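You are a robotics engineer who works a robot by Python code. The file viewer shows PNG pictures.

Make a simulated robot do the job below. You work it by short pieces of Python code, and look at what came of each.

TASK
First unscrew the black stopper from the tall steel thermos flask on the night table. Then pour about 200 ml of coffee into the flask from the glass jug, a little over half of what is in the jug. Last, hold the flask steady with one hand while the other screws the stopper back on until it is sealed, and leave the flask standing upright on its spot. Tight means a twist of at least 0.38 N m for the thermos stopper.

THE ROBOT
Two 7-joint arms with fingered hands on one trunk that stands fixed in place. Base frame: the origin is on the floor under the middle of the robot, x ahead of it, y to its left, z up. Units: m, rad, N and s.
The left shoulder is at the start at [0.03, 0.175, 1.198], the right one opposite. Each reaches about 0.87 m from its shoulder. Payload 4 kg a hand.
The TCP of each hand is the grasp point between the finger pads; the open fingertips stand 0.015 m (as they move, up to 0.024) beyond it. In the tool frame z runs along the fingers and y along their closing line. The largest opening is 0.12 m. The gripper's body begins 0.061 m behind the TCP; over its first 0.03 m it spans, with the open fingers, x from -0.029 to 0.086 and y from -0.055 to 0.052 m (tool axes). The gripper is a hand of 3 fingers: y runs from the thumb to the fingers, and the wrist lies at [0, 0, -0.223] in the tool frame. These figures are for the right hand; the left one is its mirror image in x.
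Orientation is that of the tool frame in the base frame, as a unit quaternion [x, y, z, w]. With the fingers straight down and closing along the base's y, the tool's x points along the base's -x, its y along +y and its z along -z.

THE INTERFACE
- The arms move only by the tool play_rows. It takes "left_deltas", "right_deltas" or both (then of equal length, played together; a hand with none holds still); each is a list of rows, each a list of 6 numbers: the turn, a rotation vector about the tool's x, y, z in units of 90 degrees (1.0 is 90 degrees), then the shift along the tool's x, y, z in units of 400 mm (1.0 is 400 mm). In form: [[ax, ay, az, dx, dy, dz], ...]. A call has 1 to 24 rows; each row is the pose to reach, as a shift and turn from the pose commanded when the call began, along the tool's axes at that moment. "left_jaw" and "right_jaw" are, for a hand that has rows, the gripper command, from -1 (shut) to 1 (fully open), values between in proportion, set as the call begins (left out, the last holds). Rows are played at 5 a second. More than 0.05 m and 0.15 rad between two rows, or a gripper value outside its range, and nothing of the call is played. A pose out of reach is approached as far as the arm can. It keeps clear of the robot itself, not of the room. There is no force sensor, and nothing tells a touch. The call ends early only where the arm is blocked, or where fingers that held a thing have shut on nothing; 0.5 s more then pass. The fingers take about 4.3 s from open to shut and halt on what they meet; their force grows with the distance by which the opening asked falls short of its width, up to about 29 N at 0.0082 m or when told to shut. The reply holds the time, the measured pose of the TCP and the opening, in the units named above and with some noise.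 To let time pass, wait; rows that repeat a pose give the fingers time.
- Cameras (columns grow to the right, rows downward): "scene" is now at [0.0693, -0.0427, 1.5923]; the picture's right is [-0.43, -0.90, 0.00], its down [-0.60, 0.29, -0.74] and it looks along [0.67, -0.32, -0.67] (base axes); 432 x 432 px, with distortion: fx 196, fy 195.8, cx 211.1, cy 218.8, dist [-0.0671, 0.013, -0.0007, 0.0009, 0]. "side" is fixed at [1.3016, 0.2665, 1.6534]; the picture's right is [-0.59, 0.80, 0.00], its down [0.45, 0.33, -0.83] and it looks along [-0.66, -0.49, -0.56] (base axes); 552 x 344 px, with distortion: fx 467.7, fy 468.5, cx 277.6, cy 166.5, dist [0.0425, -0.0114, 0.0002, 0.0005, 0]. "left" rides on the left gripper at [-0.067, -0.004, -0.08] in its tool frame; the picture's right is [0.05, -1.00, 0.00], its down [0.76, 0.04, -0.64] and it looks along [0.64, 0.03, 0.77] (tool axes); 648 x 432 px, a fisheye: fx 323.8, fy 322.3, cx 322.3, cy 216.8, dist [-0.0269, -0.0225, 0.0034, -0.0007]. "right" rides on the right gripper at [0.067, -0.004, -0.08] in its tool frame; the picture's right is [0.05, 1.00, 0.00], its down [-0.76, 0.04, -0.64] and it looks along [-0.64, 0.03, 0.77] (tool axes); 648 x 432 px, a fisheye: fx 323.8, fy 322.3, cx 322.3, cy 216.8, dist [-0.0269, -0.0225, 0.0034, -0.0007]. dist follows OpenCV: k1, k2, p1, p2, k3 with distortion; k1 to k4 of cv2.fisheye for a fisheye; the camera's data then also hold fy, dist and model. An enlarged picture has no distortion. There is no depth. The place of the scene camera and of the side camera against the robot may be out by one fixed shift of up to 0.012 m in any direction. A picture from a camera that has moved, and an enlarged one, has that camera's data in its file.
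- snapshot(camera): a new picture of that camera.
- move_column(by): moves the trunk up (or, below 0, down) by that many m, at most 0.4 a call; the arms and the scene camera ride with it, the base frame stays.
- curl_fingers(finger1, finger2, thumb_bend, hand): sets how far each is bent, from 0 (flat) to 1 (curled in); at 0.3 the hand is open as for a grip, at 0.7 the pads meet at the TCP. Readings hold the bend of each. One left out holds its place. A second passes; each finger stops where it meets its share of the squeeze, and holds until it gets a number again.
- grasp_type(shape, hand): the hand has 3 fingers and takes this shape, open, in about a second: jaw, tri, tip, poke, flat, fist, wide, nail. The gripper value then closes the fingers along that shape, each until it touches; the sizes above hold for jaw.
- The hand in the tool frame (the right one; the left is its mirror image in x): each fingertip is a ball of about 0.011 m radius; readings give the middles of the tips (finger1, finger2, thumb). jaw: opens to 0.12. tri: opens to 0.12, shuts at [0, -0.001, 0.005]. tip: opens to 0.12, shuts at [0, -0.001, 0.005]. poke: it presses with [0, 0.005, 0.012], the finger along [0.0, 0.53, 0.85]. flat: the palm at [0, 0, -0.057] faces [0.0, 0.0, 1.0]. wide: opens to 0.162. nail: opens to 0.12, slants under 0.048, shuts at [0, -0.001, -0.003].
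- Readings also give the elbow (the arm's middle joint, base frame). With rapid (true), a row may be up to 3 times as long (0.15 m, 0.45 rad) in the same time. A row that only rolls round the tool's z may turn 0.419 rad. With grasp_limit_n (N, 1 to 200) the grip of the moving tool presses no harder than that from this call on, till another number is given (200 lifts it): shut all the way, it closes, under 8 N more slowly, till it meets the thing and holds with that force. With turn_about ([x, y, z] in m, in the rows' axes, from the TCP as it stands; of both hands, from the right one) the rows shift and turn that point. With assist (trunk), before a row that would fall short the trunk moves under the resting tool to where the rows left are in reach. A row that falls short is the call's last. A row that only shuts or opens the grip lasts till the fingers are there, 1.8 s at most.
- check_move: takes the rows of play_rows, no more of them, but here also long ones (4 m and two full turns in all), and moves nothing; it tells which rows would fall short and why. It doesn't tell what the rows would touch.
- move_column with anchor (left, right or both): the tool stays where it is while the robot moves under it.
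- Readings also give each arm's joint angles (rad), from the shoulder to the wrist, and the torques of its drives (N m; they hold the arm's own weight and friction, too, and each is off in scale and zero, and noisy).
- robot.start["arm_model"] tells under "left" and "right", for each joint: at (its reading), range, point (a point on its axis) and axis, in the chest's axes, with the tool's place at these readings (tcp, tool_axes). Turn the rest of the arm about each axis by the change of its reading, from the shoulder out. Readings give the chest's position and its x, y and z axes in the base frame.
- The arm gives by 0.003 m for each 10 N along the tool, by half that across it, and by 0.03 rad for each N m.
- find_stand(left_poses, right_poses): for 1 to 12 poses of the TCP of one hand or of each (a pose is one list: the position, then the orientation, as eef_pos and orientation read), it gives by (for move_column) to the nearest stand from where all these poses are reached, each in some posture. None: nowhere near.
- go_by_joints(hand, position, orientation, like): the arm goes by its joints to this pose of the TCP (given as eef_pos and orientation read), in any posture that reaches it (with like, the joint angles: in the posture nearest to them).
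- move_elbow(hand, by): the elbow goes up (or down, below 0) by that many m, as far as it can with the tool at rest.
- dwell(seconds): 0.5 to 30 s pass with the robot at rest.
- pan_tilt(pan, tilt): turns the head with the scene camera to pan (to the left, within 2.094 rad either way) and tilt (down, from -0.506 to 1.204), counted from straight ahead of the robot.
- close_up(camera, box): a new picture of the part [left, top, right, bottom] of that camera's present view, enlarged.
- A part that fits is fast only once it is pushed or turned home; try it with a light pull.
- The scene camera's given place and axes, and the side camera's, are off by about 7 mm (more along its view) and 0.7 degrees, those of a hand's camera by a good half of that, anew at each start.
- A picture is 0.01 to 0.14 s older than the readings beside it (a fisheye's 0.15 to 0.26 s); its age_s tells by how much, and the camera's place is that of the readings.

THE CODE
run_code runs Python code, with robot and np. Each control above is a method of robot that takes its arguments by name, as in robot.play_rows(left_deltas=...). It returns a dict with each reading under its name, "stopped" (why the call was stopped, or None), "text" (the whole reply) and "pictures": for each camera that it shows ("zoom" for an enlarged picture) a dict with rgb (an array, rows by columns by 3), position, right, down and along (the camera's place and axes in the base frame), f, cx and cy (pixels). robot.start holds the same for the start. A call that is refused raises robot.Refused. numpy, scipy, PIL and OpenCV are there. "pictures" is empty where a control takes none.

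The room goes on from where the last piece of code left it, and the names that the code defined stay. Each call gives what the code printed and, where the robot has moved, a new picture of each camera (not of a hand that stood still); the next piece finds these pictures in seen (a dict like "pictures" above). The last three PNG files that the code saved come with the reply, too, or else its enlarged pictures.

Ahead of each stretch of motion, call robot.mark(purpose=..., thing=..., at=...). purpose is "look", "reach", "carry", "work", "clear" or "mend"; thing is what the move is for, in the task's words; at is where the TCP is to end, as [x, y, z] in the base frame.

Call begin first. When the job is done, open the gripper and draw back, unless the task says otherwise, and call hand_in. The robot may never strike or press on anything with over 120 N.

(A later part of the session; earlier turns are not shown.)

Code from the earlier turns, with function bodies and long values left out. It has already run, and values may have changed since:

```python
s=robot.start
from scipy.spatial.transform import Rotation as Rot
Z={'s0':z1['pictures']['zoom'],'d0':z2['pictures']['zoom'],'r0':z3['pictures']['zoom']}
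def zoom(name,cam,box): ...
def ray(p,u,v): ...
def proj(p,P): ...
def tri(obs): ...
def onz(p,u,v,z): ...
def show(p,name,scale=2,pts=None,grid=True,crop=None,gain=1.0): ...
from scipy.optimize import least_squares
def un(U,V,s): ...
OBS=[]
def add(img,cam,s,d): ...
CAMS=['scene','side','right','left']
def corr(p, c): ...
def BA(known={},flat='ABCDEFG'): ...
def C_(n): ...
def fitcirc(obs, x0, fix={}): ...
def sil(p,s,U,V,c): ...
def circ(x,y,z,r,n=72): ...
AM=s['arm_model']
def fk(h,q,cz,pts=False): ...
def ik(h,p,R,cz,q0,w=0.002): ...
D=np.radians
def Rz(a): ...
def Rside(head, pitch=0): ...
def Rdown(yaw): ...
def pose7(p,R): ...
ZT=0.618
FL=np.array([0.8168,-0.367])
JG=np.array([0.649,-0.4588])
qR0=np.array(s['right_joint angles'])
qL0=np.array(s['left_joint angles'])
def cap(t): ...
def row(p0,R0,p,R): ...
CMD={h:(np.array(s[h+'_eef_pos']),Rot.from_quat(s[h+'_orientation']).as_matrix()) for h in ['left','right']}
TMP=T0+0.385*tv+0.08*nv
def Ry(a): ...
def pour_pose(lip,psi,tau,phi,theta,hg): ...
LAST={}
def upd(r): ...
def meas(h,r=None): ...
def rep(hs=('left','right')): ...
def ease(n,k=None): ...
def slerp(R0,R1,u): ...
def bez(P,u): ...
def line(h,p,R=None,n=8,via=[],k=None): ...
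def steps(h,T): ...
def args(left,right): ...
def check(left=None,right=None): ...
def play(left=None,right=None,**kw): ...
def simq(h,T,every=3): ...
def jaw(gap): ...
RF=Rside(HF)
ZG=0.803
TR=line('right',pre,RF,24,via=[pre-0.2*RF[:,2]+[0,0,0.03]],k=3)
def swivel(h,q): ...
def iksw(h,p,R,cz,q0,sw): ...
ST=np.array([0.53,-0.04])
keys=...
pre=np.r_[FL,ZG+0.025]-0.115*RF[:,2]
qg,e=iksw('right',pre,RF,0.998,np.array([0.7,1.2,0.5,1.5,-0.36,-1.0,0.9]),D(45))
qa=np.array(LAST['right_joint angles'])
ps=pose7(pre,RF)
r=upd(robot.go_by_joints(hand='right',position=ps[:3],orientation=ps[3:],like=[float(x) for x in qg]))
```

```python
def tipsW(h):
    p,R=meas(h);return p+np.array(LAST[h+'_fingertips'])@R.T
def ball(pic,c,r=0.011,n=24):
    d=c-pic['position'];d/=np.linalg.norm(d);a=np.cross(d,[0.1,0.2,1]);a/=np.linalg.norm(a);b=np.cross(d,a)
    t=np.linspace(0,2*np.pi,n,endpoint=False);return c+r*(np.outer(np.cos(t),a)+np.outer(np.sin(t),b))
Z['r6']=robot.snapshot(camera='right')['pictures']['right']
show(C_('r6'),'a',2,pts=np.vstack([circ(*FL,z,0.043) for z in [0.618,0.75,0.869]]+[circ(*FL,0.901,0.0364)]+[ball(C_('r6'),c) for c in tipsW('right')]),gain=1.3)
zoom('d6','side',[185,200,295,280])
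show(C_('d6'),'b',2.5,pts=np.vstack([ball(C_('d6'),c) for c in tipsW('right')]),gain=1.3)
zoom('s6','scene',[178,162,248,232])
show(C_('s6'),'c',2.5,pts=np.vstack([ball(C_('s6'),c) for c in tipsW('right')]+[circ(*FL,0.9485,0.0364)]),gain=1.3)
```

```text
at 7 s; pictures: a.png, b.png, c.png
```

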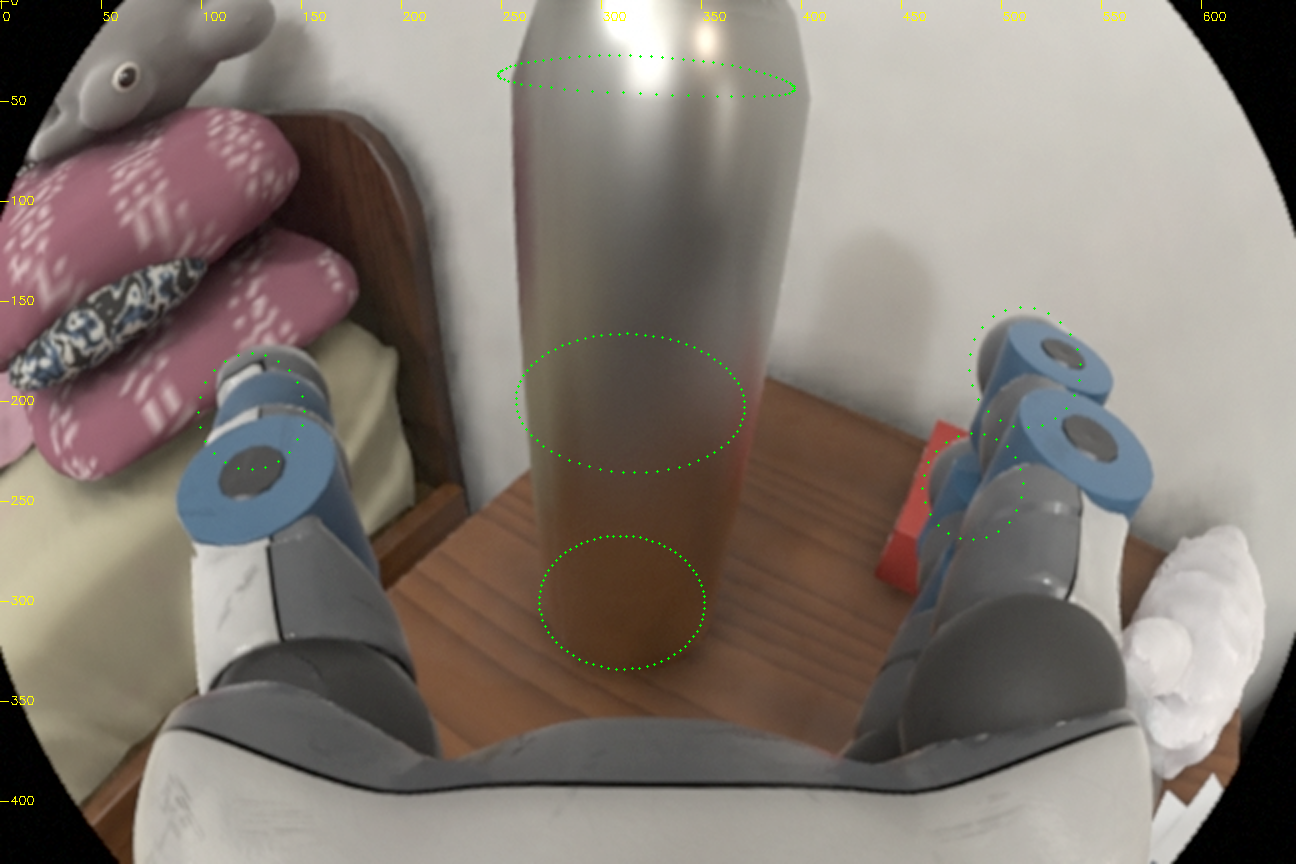

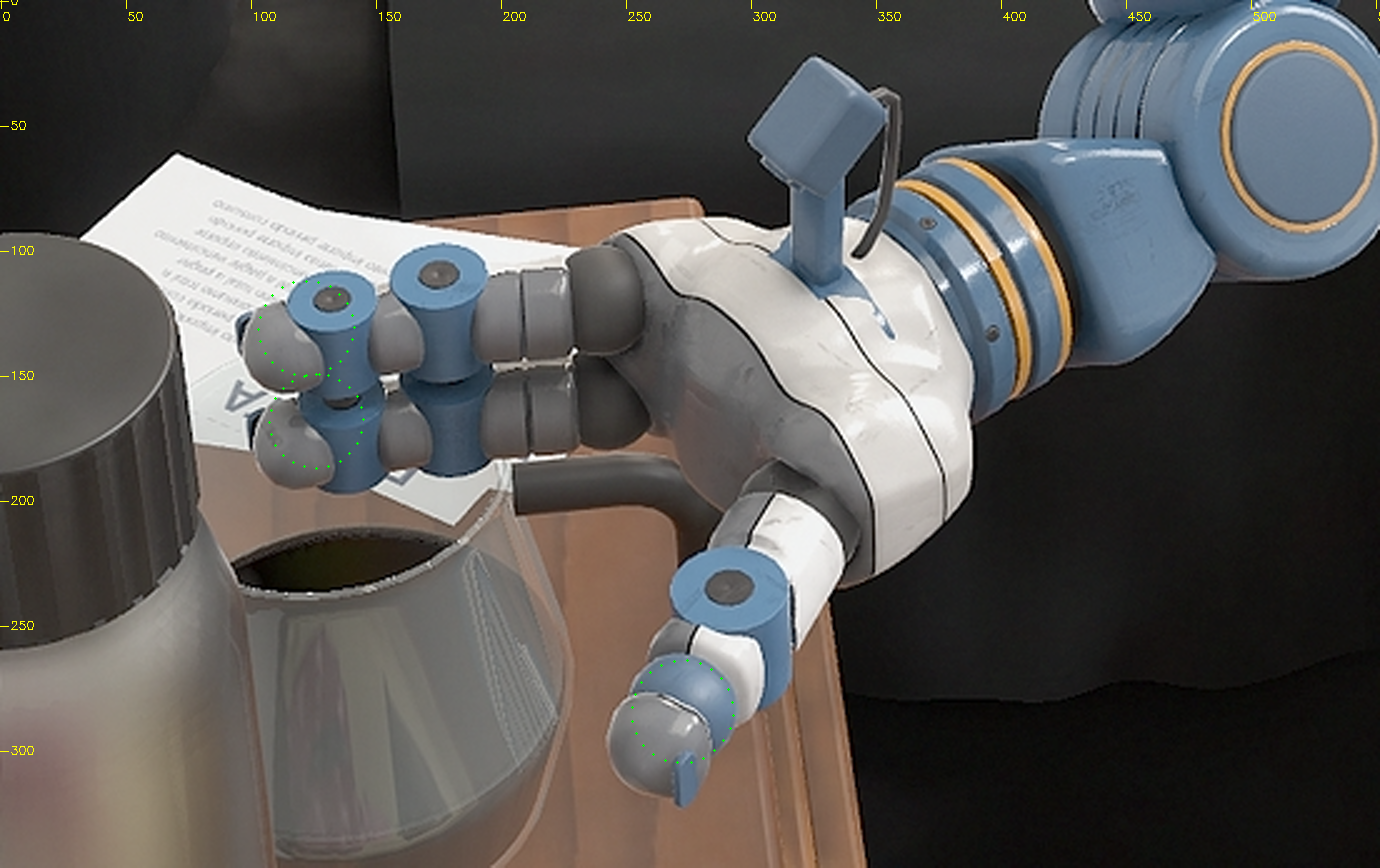

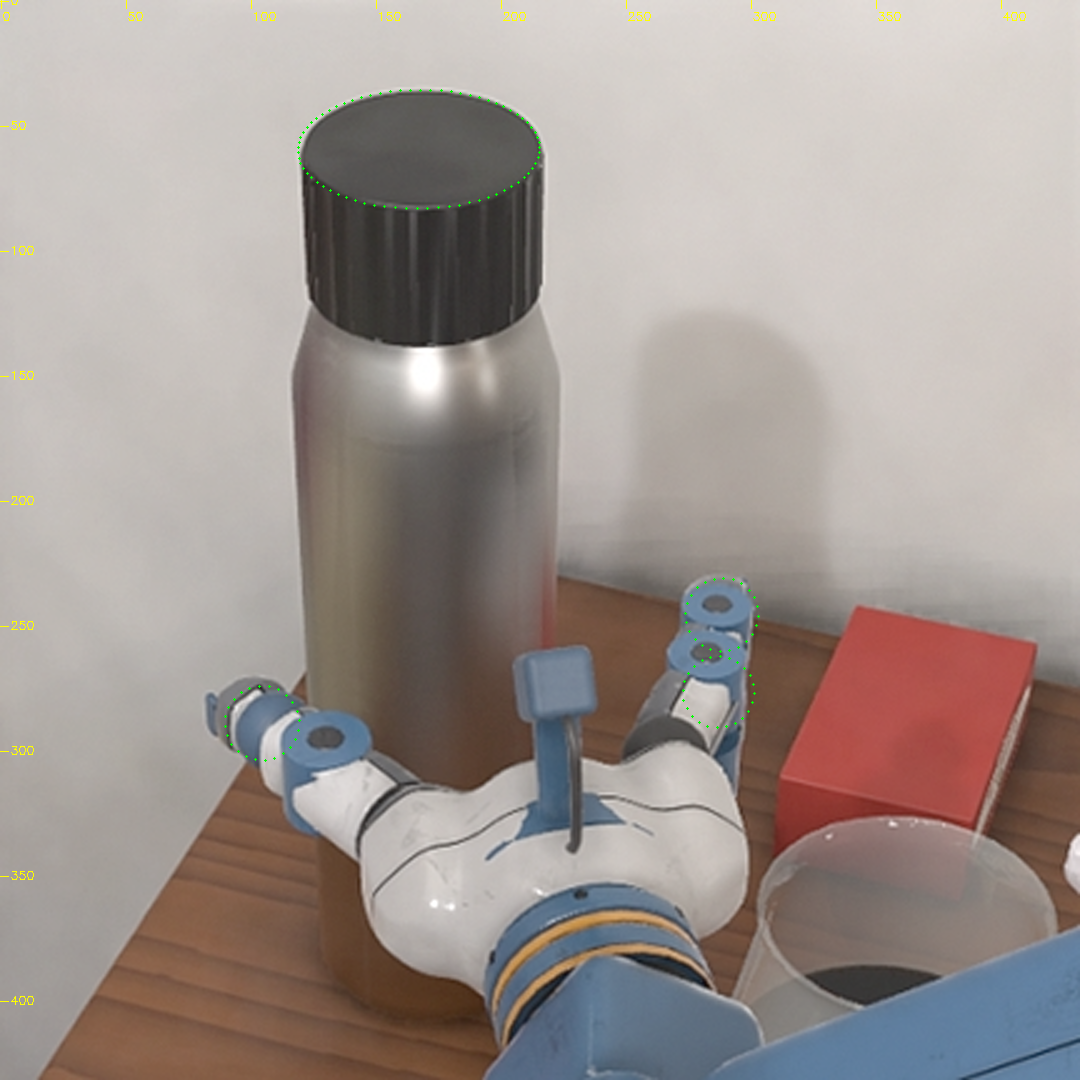

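```python
Z['l6']=robot.snapshot(camera='left')['pictures']['left']
show(Z['l6'],'a',2,gain=1.3)
zoom('d7','side',[350,140,430,215]);show(Z['d7'],'b',2,gain=1.3)
zoom('s7','scene',[112,200,186,274]);show(Z['s7'],'c',2,gain=1.3)
```

```text
at 7 s; pictures: a.png, b.png, c.png
```

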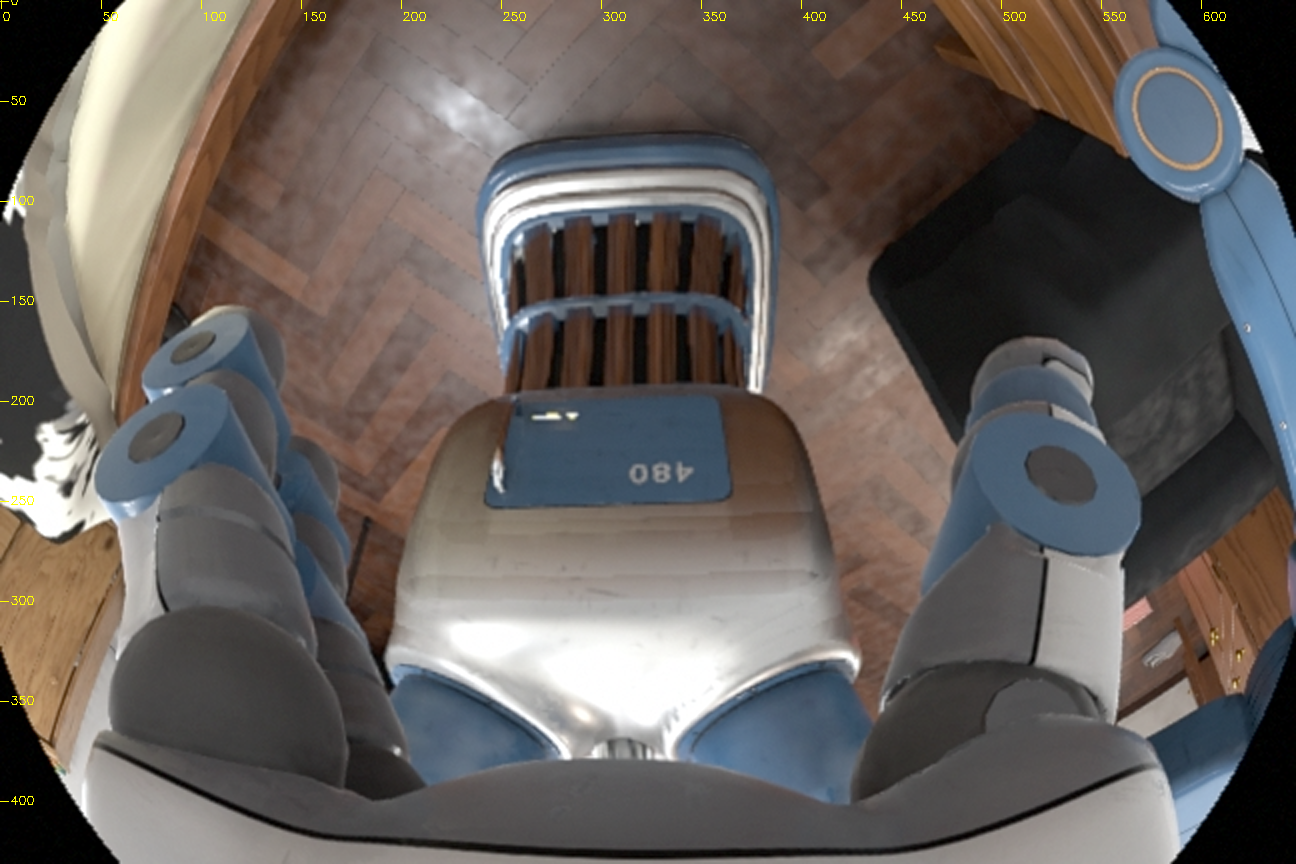

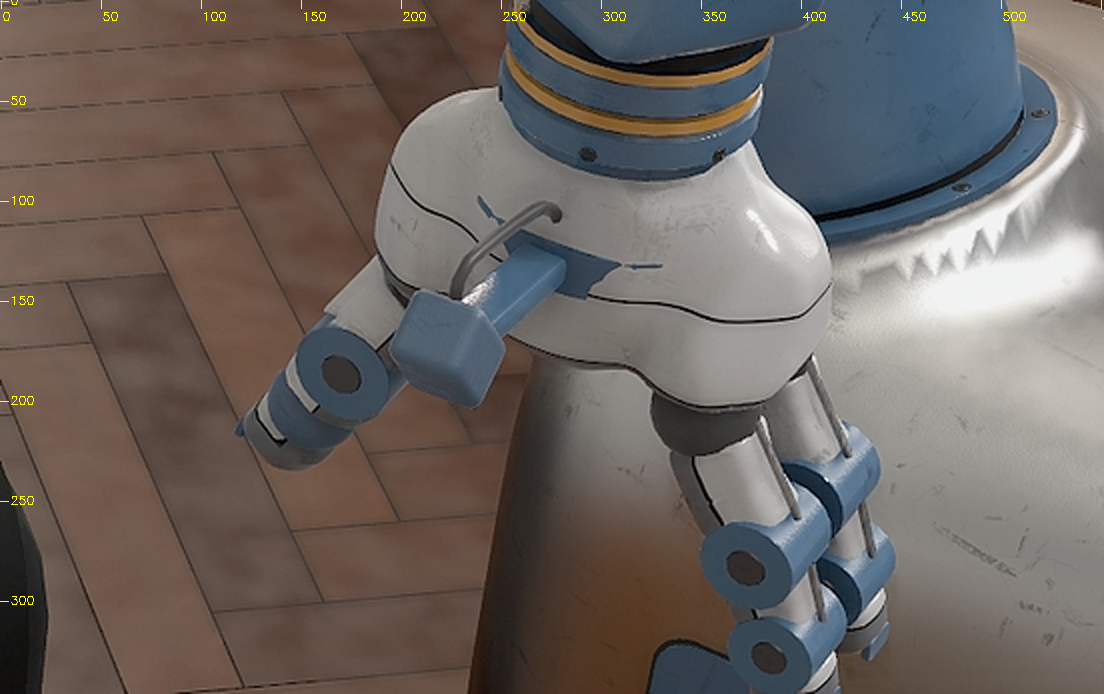

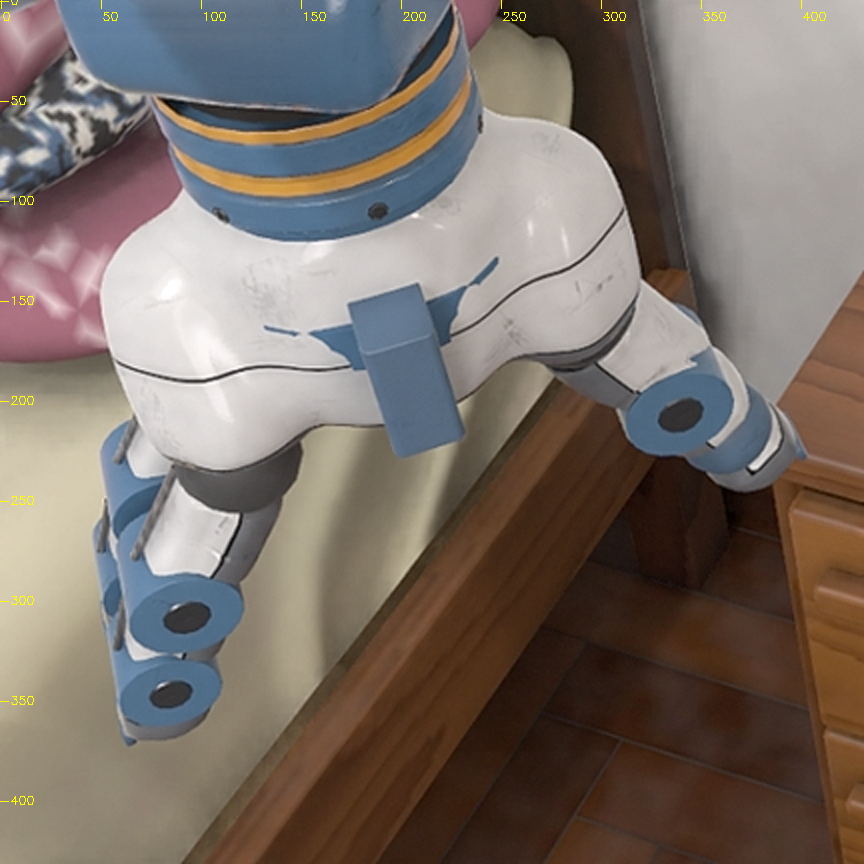

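```python
CAMOF={'s':'scene','d':'side','r':'right','l':'left'}
HOBS=[]
def addh(img,sc,pose,sign,d,sg=0.0007):
    for k,(U,V) in d.items(): HOBS.append((img,pose,sign,k,*un(U,V,sc),sg))
pR=meas('right');pL=meas('left')
addh('r6',2,pR,1,dict(t=(251,472),m=(1089,439),d=(1062,353)))
addh('d6',2.5,pR,1,dict(t=(729,587),m=(438,274),d=(332,299)))
addh('s6',2.5,pR,1,dict(t=(325,737),m=(707,653),d=(716,603)))
addh('l6',2,pL,-1,dict(t=(1061,474),m=(157,437),d=(193,347)))
addh('d7',2,pL,-1,dict(t=(342,374),m=(745,568),d=(769,658)))
addh('s7',2,pL,1,dict(t=(681,415),m=(186,617),d=(171,694)))
addh('d3',2.5,meas('left',s),-1,dict(t=(800,592),m=(1089,696),d=(1104,764)))
addh('d3',2.5,meas('right',s),-1,dict(t=(240,235),m=(431,293),d=(447,349)),0.001)
addh('s0',3,meas('right',s),1,dict(m=(1247,598),d=(1182,680)),0.001)
add('s6','scene',2.5,dict(top=(422,149),bl=(856,606),br=(1036,644),fl=(781,776)))
add('r6','right',2,dict(cor=(768,376)));add('r2','right',2,dict(cor=(777,1226)))
SIL=[('r6',*un(U,V,2)) for U,V in [(511,110),(809,115),(533,480),(744,490),(521,300),(778,300)]]
def perp(p,u,v,X):
    o,d=ray(p,u,v);e=X-o;return e-(e@d)*d
def BA2():
    names=sorted({o[2] for o in OBS})
    X0=np.array([tri([(Z[o[0]],o[3],o[4]) for o in OBS if o[2]==n])[0] for n in names])
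    H0=np.array([[0.013,-0.055,-0.025],[0.028,0.06,-0.025],[0.028,0.07,0.0]])
    sig={'scene':(0.008,0.007),'side':(0.008,0.007),'right':(0.0045,0.0028),'left':(0.0045,0.0028)}
    def res(x):
        C=dict(zip(CAMS,x[:24].reshape(4,6)));H=x[24:33].reshape(3,3);X=x[33:].reshape(-1,3);r=[]
        P={n:corr(Z[n],C[CAMOF[n[0]]]) for n in {o[0] for o in OBS+HOBS}}
        for img,cam,k,u,v in OBS: r+=list(perp(P[img],u,v,X[names.index(k)])/0.0008)
        for img,(p,R),sg,k,u,v,e in HOBS: r+=list(perp(P[img],u,v,p+R@(H['tmd'.index(k)]*[sg,1,1]))/e)
        c=X[names.index('top')]
        for img,u,v in SIL:
            o,d=ray(P[img],u,v);n=np.array([-d[1],d[0]]);n/=np.linalg.norm(n);r.append((abs((c-o)[:2]@n)-0.043)/0.0007)
        for c in CAMS: r+=list(C[c][:3]/sig[c][0])+list(C[c][3:]/sig[c][1])
        zs=np.array([X[names.index(n),2] for n in list('ABCDEFG')+['fl0','fr0','cor']]);r+=list((zs-zs.mean())/0.001)
        return np.array(r)
    sol=least_squares(res,np.r_[np.zeros(24),H0.ravel(),X0.ravel()])
    sd=np.sqrt(np.diag(np.linalg.inv(sol.jac.T@sol.jac)))
    return dict(zip(CAMS,sol.x[:24].reshape(4,6))),sol.x[24:33].reshape(3,3),dict(zip(names,sol.x[33:].reshape(-1,3))),dict(zip(names,sd[33:].reshape(-1,3))),sol
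CC,HUB,PT,SD,sol=BA2()
print(CC,HUB);[print(k,PT[k],SD[k]) for k in ['A','fl0','cor','top']];print(np.abs(sol.fun).max(),np.sqrt(np.mean(sol.fun**2)))
rim,e=fitcirc([(C_('s1'),2,[(279,230),(644,260),(450,103),(470,389)]),(C_('r1'),1.5,[(143,670),(659,700),(410,887),(390,480)]),(C_('l2'),2,[(850,220),(903,290),(575,580),(625,648)]),(C_('d1'),2,[(370,236),(596,90)]),(C_('r5'),1.5,[(139,720),(691,765),(430,912),(395,563)])],[.65,-.45,.72,.05]);print('rim',rim,e)
print('handle root',tri([(C_('s1'),*un(411,412,2)),(C_('r1'),*un(586,510,1.5)),(C_('d1'),*un(596,117,2)),(C_('l2'),*un(553,606,2))]))
print('handle tip',tri([(C_('s1'),*un(342,722,2)),(C_('r1'),*un(783,155,1.5)),(C_('d1'),*un(804,307,2)),(C_('l2'),*un(329,767,2))]))
```

```text
{'scene': array([-0.0091,  0.0416, -0.0063, -0.0288,  0.0017, -0.0098]), 'side': array([-0.0004, -0.0057,  0.0073,  0.0127, -0.0025,  0.0053]), 'right': array([ 0.0239, -0.047 ,  0.004 ,  0.014 ,  0.0059, -0.0062]), 'left': array([-0.0066,  0.002 ,  0.0236, -0.0044,  0.002 ,  0.0021])} [[ 0.0118 -0.0484 -0.0311]
 [ 0.0275  0.0651 -0.0335]
 [ 0.0269  0.0745 -0.0102]]
A [ 0.5428 -0.5249  0.6115] [0.001  0.001  0.0013]
fl0 [ 0.7903 -0.5283  0.611 ] [0.0012 0.0012 0.0013]
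cor [ 1.011  -0.4991  0.6209] [0.0023 0.001  0.0016]
top [ 0.8042 -0.3748  0.9463] [0.0008 0.0005 0.0008]
15.646785144369442 2.437309218299012
rim [ 0.6348 -0.473   0.7348  0.0485] 0.0036409446661488376
handle root (array([ 0.6019, -0.4403,  0.7182]), [0.0009, 0.0022, 0.0025, 0.0022])
handle tip (array([ 0.5668, -0.4072,  0.6437]), [0.0002, 0.0023, 0.0017, 0.001])
at 7 s; pictures: none, as the robot has not moved
```

```python
OBS=[o for o in OBS if not (o[2]=='cor' and o[0]=='r6')]
add('r3','right',1.5,dict(cor=(124,72)))
_tri=tri
def tri(obs):
    if np.linalg.norm(np.ptp([o[0]['position'] for o in obs],axis=0))<0.01: return onz(*obs[0],0.618),[]
    return _tri(obs)
CC,HUB,PT,SD,sol=BA2();tri=_tri
print(CC,HUB);[print(k,PT[k],SD[k]) for k in ['A','fl0','cor','top']];print(np.abs(sol.fun).max(),np.sqrt(np.mean(sol.fun**2)))
rim,e=fitcirc([(C_('s1'),2,[(279,230),(644,260),(450,103),(470,389)]),(C_('r1'),1.5,[(143,670),(659,700),(410,887),(390,480)]),(C_('l2'),2,[(850,220),(903,290),(575,580),(625,648)]),(C_('d1'),2,[(370,236),(596,90)]),(C_('r5'),1.5,[(139,720),(691,765),(430,912),(395,563)])],[.65,-.45,.72,.05]);print('rim',rim,e)
print('handle root',tri([(C_('s1'),*un(411,412,2)),(C_('r1'),*un(586,510,1.5)),(C_('d1'),*un(596,117,2)),(C_('l2'),*un(553,606,2))]))
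print('handle tip',tri([(C_('s1'),*un(342,722,2)),(C_('r1'),*un(783,155,1.5)),(C_('d1'),*un(804,307,2)),(C_('l2'),*un(329,767,2))]))
```

```text
{'scene': array([-0.0028,  0.0038, -0.0039, -0.0025,  0.005 , -0.0062]), 'side': array([-0.0031,  0.0045, -0.0067, -0.0018, -0.0009,  0.0122]), 'right': array([ 0.0015, -0.0019,  0.0037, -0.0012,  0.0017, -0.0056]), 'left': array([-0.0012,  0.0023,  0.0016,  0.0014, -0.0006,  0.0048])} [[ 0.0128 -0.0547 -0.0275]
 [ 0.0267  0.0587 -0.0295]
 [ 0.026   0.0683 -0.0062]]
A [ 0.5536 -0.5069  0.6202] [0.0012 0.001  0.0013]
fl0 [ 0.799  -0.5067  0.6208] [0.0013 0.0012 0.0014]
cor [ 1.0502 -0.4571  0.6202] [0.0027 0.0014 0.0016]
top [ 0.8101 -0.3686  0.9491] [0.0009 0.0005 0.0008]
2.003635746834084 0.43105841864440997
rim [ 0.643  -0.4599  0.7386  0.0481] 0.0015613195327507517
handle root (array([ 0.6102, -0.4261,  0.7246]), [0.0009, 0.001, 0.0009, 0.001])
handle tip (array([ 0.5754, -0.3922,  0.6529]), [0.0001, 0.0005, 0.0002, 0.0004])
at 7 s; pictures: none, as the robot has not moved
```

```python
FL=PT['top'][:2].copy();ZT=0.6203;JG=rim[:2].copy();ZG=0.805
g=np.r_[FL,ZG]
TR=line('right',g,RF,14,via=[g-0.06*RF[:,2]],k=4)
p0,R0=CMD['left']
TL=[(p0+u*(np.array([0.47,0.0,1.04])-p0),Rz(-1.7*u)@R0) for u in ease(14,2)]
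check(TL,TR)
robot.mark(purpose='reach',thing='thermos flask',at=[float(x) for x in g])
r=play(TL,TR,right_jaw=jaw(0.108));rep();print(np.degrees(swivel('right',LAST['right_joint angles'])))
```

```text
left steps (np.float64(0.0064), 0.1417)
right steps (np.float64(0.0115), 0.0)
every row is in reach
left fingertips at the last pose, as now bent (base frame): [[0.538, -0.024, 1.036], [0.542, 0.006, 1.036], [0.398, 0.01, 1.037]]
right fingertips at the last pose, as now bent (base frame): [[0.799, -0.439, 0.82], [0.799, -0.439, 0.79], [0.829, -0.299, 0.805]]
t 10.0 stopped None chest [-0.0008, -0.0014, 0.9982]
left [0.4702 0.0017 1.0402] err [0.0002 0.0017 0.0002] rot [-0.0035 -0.0011  0.0004] gap 0.1201 
   q [-0.499, 0.559, 0.037, 1.368, -0.323, 1.407, 0.489] tq [-5.36, -11.67, 1.94, -4.04, 0.09, 0.08, 0.14] 
   tips [[-0.0152, 0.0711, 0.0049], [0.015, 0.0711, 0.0052], [0.0, -0.0719, 0.0028]] [0.3, 0.3, 0.3]
right [ 0.81   -0.3687  0.8046] err [-0.0001 -0.0001 -0.0004] rot [0.0002 0.0014 0.0029] gap 0.1088 
   q [0.529, 1.421, 0.464, 0.853, -0.403, -0.688, 1.093] tq [-5.19, -26.04, 5.95, -5.1, -0.74, -1.59, -0.07] 
   tips [[0.0159, 0.064, 0.0052], [-0.0147, 0.0646, 0.0051], [-0.0005, -0.0661, 0.003]] [0.34, 0.34, 0.34]
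46.77967128442343
at 10 s; pictures: scene, right, left, side
```

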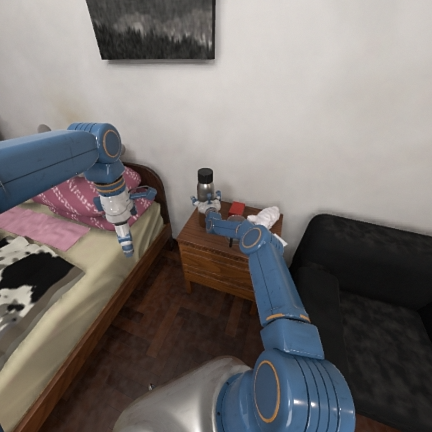

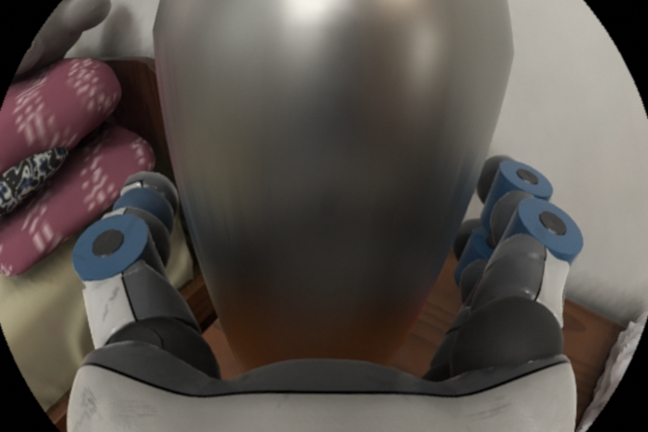

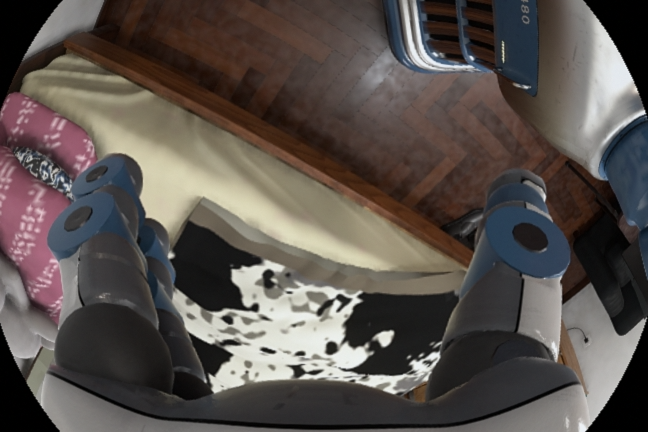

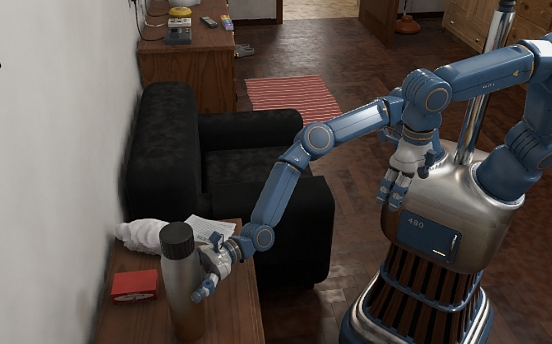

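```python
Z['r8']=seen['right']
def fitcyl(obs,c0,r=0.043):
    def res(c):
        out=[]
        for p,u,v in obs:
            o,d=ray(p,u,v);n=np.array([-d[1],d[0]]);n/=np.linalg.norm(n);out.append(abs((c-o[:2])@n)-r)
        return out
    so=least_squares(res,c0);return so.x,np.abs(so.fun).max()
c,e=fitcyl([(C_('r8'),u,v) for u,v in [(153,35),(513,55),(200,265),(460,235),(170,150),(495,140)]],FL)
off=RF.T@(np.r_[c,ZG]-CMD['right'][0]);print(c,e,off)
if np.abs(off).max()<0.004:
    r=play(None,[CMD['right']],right_jaw=-1);rep(['right'])
    zoom('d8','side',[150,215,260,315]);show(C_('d8'),'a',2,pts=circ(*FL,0.949,0.0364),gain=1.4)
    zoom('s8','scene',[178,162,238,222]);show(C_('s8'),'b',2,pts=circ(*FL,0.949,0.0364),gain=1.4)
```

```text
[ 0.8097 -0.3698] 0.0006062368437616053 [ 0.      0.0013 -0.0001]
t 13.2 stopped None chest [-0.0006, -0.0014, 0.9982]
right [ 0.8096 -0.3691  0.8046] err [-0.0005 -0.0005 -0.0004] rot [ 0.0027 -0.0017  0.0029] gap 0.0771 
   q [0.529, 1.421, 0.466, 0.855, -0.405, -0.689, 1.094] tq [-4.49, -26.4, 5.94, -5.35, -0.67, -1.76, -0.09] 
   tips [[0.0146, 0.0479, 0.0041], [-0.0153, 0.0485, 0.005], [-0.001, -0.0513, 0.0033]] [0.45, 0.45, 0.43]
at 13 s; pictures: scene, right, side, a.png, b.png
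```

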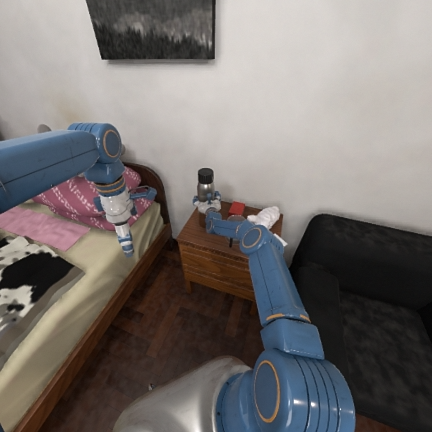

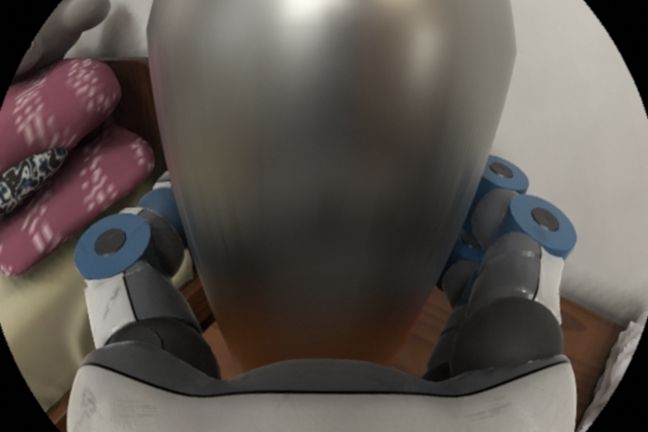

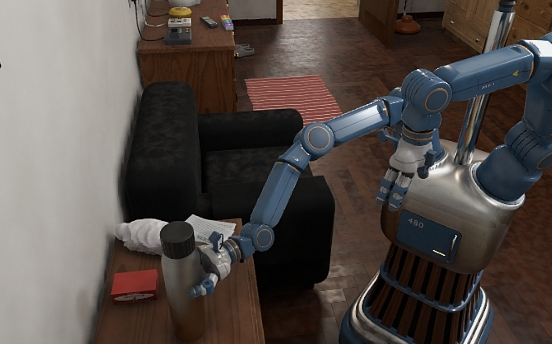

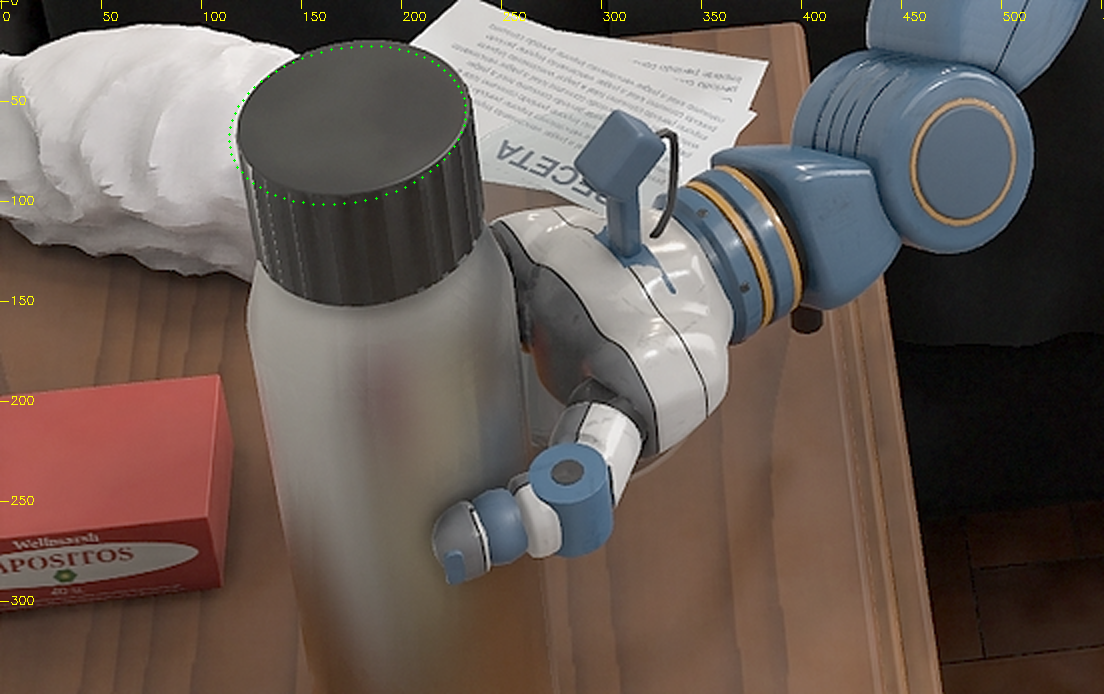

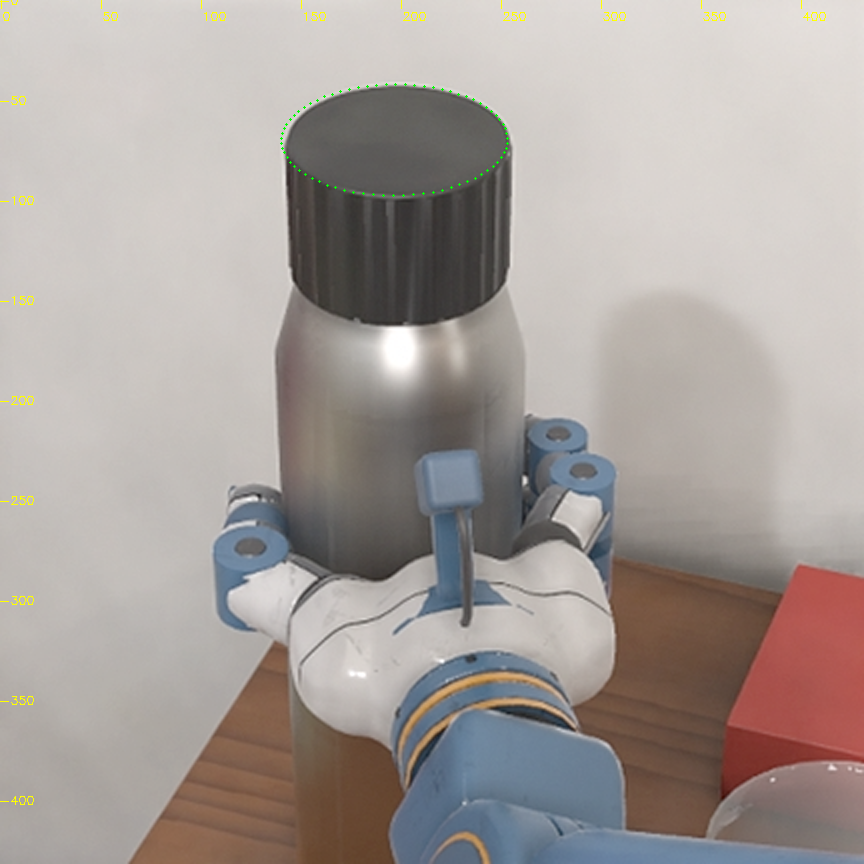

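```python
Z['r9']=seen['right']
HS=D(35);RS=Rside(HS);ST=np.array([0.53,-0.04]);ZS=0.805
p0,R0=CMD['right']
U=ease(24,5)
TR=[(bez([p0,p0+[0,0,0.075],[0.66,-0.28,0.87],np.r_[ST,ZS]],u),slerp(R0,RS,u**2)) for u in U]
pl,Rl=CMD['left']
TL=[(bez([pl,[0.49,0.0,1.05],np.r_[ST,1.05],np.r_[ST,1.0]],u),Rz(-3.1*u)@Rl) for u in ease(24,2)]
print(np.array([t[0] for t in TR])[::2])
check(TL,TR);simq('left',TL,12);simq('right',TR,8)
```

```text
[[ 0.8101 -0.3686  0.8062]
 [ 0.8091 -0.368   0.8151]
 [ 0.8027 -0.3638  0.8303]
 [ 0.7871 -0.3528  0.8444]
 [ 0.7642 -0.335   0.8533]
 [ 0.7352 -0.3098  0.8573]
 [ 0.7013 -0.2768  0.8565]
 [ 0.6637 -0.2357  0.8512]
 [ 0.6235 -0.1859  0.8415]
 [ 0.582  -0.127   0.8277]
 [ 0.5486 -0.0731  0.8139]
 [ 0.5321 -0.0438  0.806 ]]
left steps (np.float64(0.006), 0.1409)
right steps (np.float64(0.0378), 0.0743)
every row is in reach
left fingertips at the last pose, as now bent (base frame): [[0.46, -0.019, 0.995], [0.458, -0.048, 0.996], [0.601, -0.046, 0.998]]
right fingertips at the last pose, as now bent (base frame): [[0.561, -0.077, 0.82], [0.562, -0.076, 0.79], [0.503, 0.004, 0.805]]
11 [ 0.5075 -0.02    1.0425] [-0.35  0.73  0.33  1.12 -0.5   1.54 -0.99] 0.0
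23 [ 0.53 -0.04  1.  ] [-0.23  0.89  0.59  1.06 -0.72  1.55 -2.44] 0.0
7 [ 0.7765 -0.3448  0.8495] [ 0.59  1.21  0.48  1.23 -0.36 -0.8   1.03] 0.0
15 [ 0.6438 -0.2119  0.8469] [ 0.71  1.03  0.5   1.9  -0.62 -1.04  1.04] 0.0
23 [ 0.53  -0.04   0.805] [ 0.62  1.17  0.45  2.14 -0.87 -1.11  0.92] 0.0
at 13 s; pictures: scene, side
```

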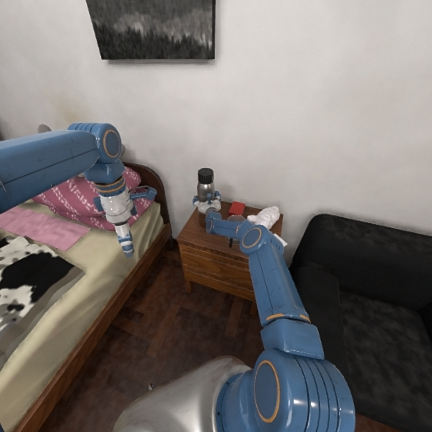

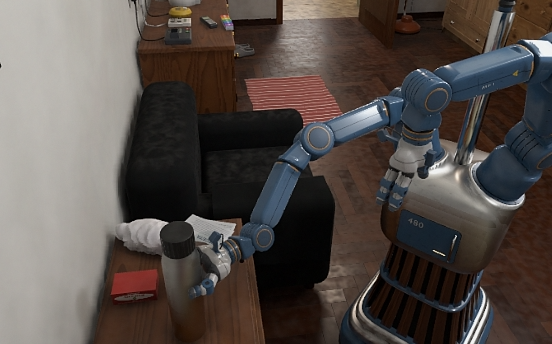

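```python
robot.mark(purpose='carry',thing='thermos flask',at=[float(ST[0]),float(ST[1]),ZS])
r=play(TL,TR,left_jaw=jaw(0.10));rep()
def zat(name,P,half):
    cam=CAMOF[name[0]];pic=robot.snapshot(camera=cam)['pictures'][cam];u,v=proj(pic,P)[0];H_,W_=pic['rgb'].shape[:2]
    hx=half*(W_/H_ if cam=='side' else 1)
    zoom(name,cam,[int(max(0,u-hx)),int(max(0,v-half)),int(min(W_,u+hx)),int(min(H_,v+half))]);return C_(name)
pts=np.vstack([circ(*ST,0.949,0.0364),circ(*ST,0.902,0.0364),circ(*ST,0.87,0.043),circ(*ST,ZT,0.043)])
show(zat('d10',np.r_[ST,0.83],65),'a',2.5,pts=pts,gain=1.5)
show(zat('s10',np.r_[ST,0.83],55),'b',2.5,pts=pts,gain=1.5)
Z['l10']=robot.snapshot(camera='left')['pictures']['left'];show(C_('l10'),'c',2,pts=pts,gain=1.5)
```

```text
t 19.1 stopped None chest [0.0004, -0.0009, 1.0004]
left [ 0.5302 -0.04    1.0011] err [0.0002 0.     0.0011] rot [-0.0023 -0.0014 -0.0015] gap 0.1004 
   q [-0.222, 0.887, 0.593, 1.075, -0.716, 1.545, -2.435] tq [-6.07, -15.77, 3.56, -3.17, 0.1, 0.07, 0.12] 
   tips [[-0.0155, 0.0614, 0.0056], [0.0153, 0.0603, 0.0051], [-0.0007, -0.0627, 0.0028]] [0.36, 0.36, 0.37]
right [ 0.5285 -0.039   0.8043] err [-0.0015  0.001  -0.0007] rot [-0.0013 -0.0004  0.0027] gap 0.0751 
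   q [0.614, 1.175, 0.438, 2.135, -0.878, -1.117, 0.922] tq [-4.29, -20.44, 11.8, 0.29, -2.05, -2.92, -0.07] 
   tips [[0.0145, 0.0486, 0.0052], [-0.0153, 0.0485, 0.005], [0.0001, -0.0502, 0.0031]] [0.45, 0.45, 0.45]
at 19 s; pictures: scene, right, left, side, a.png, b.png, c.png
```

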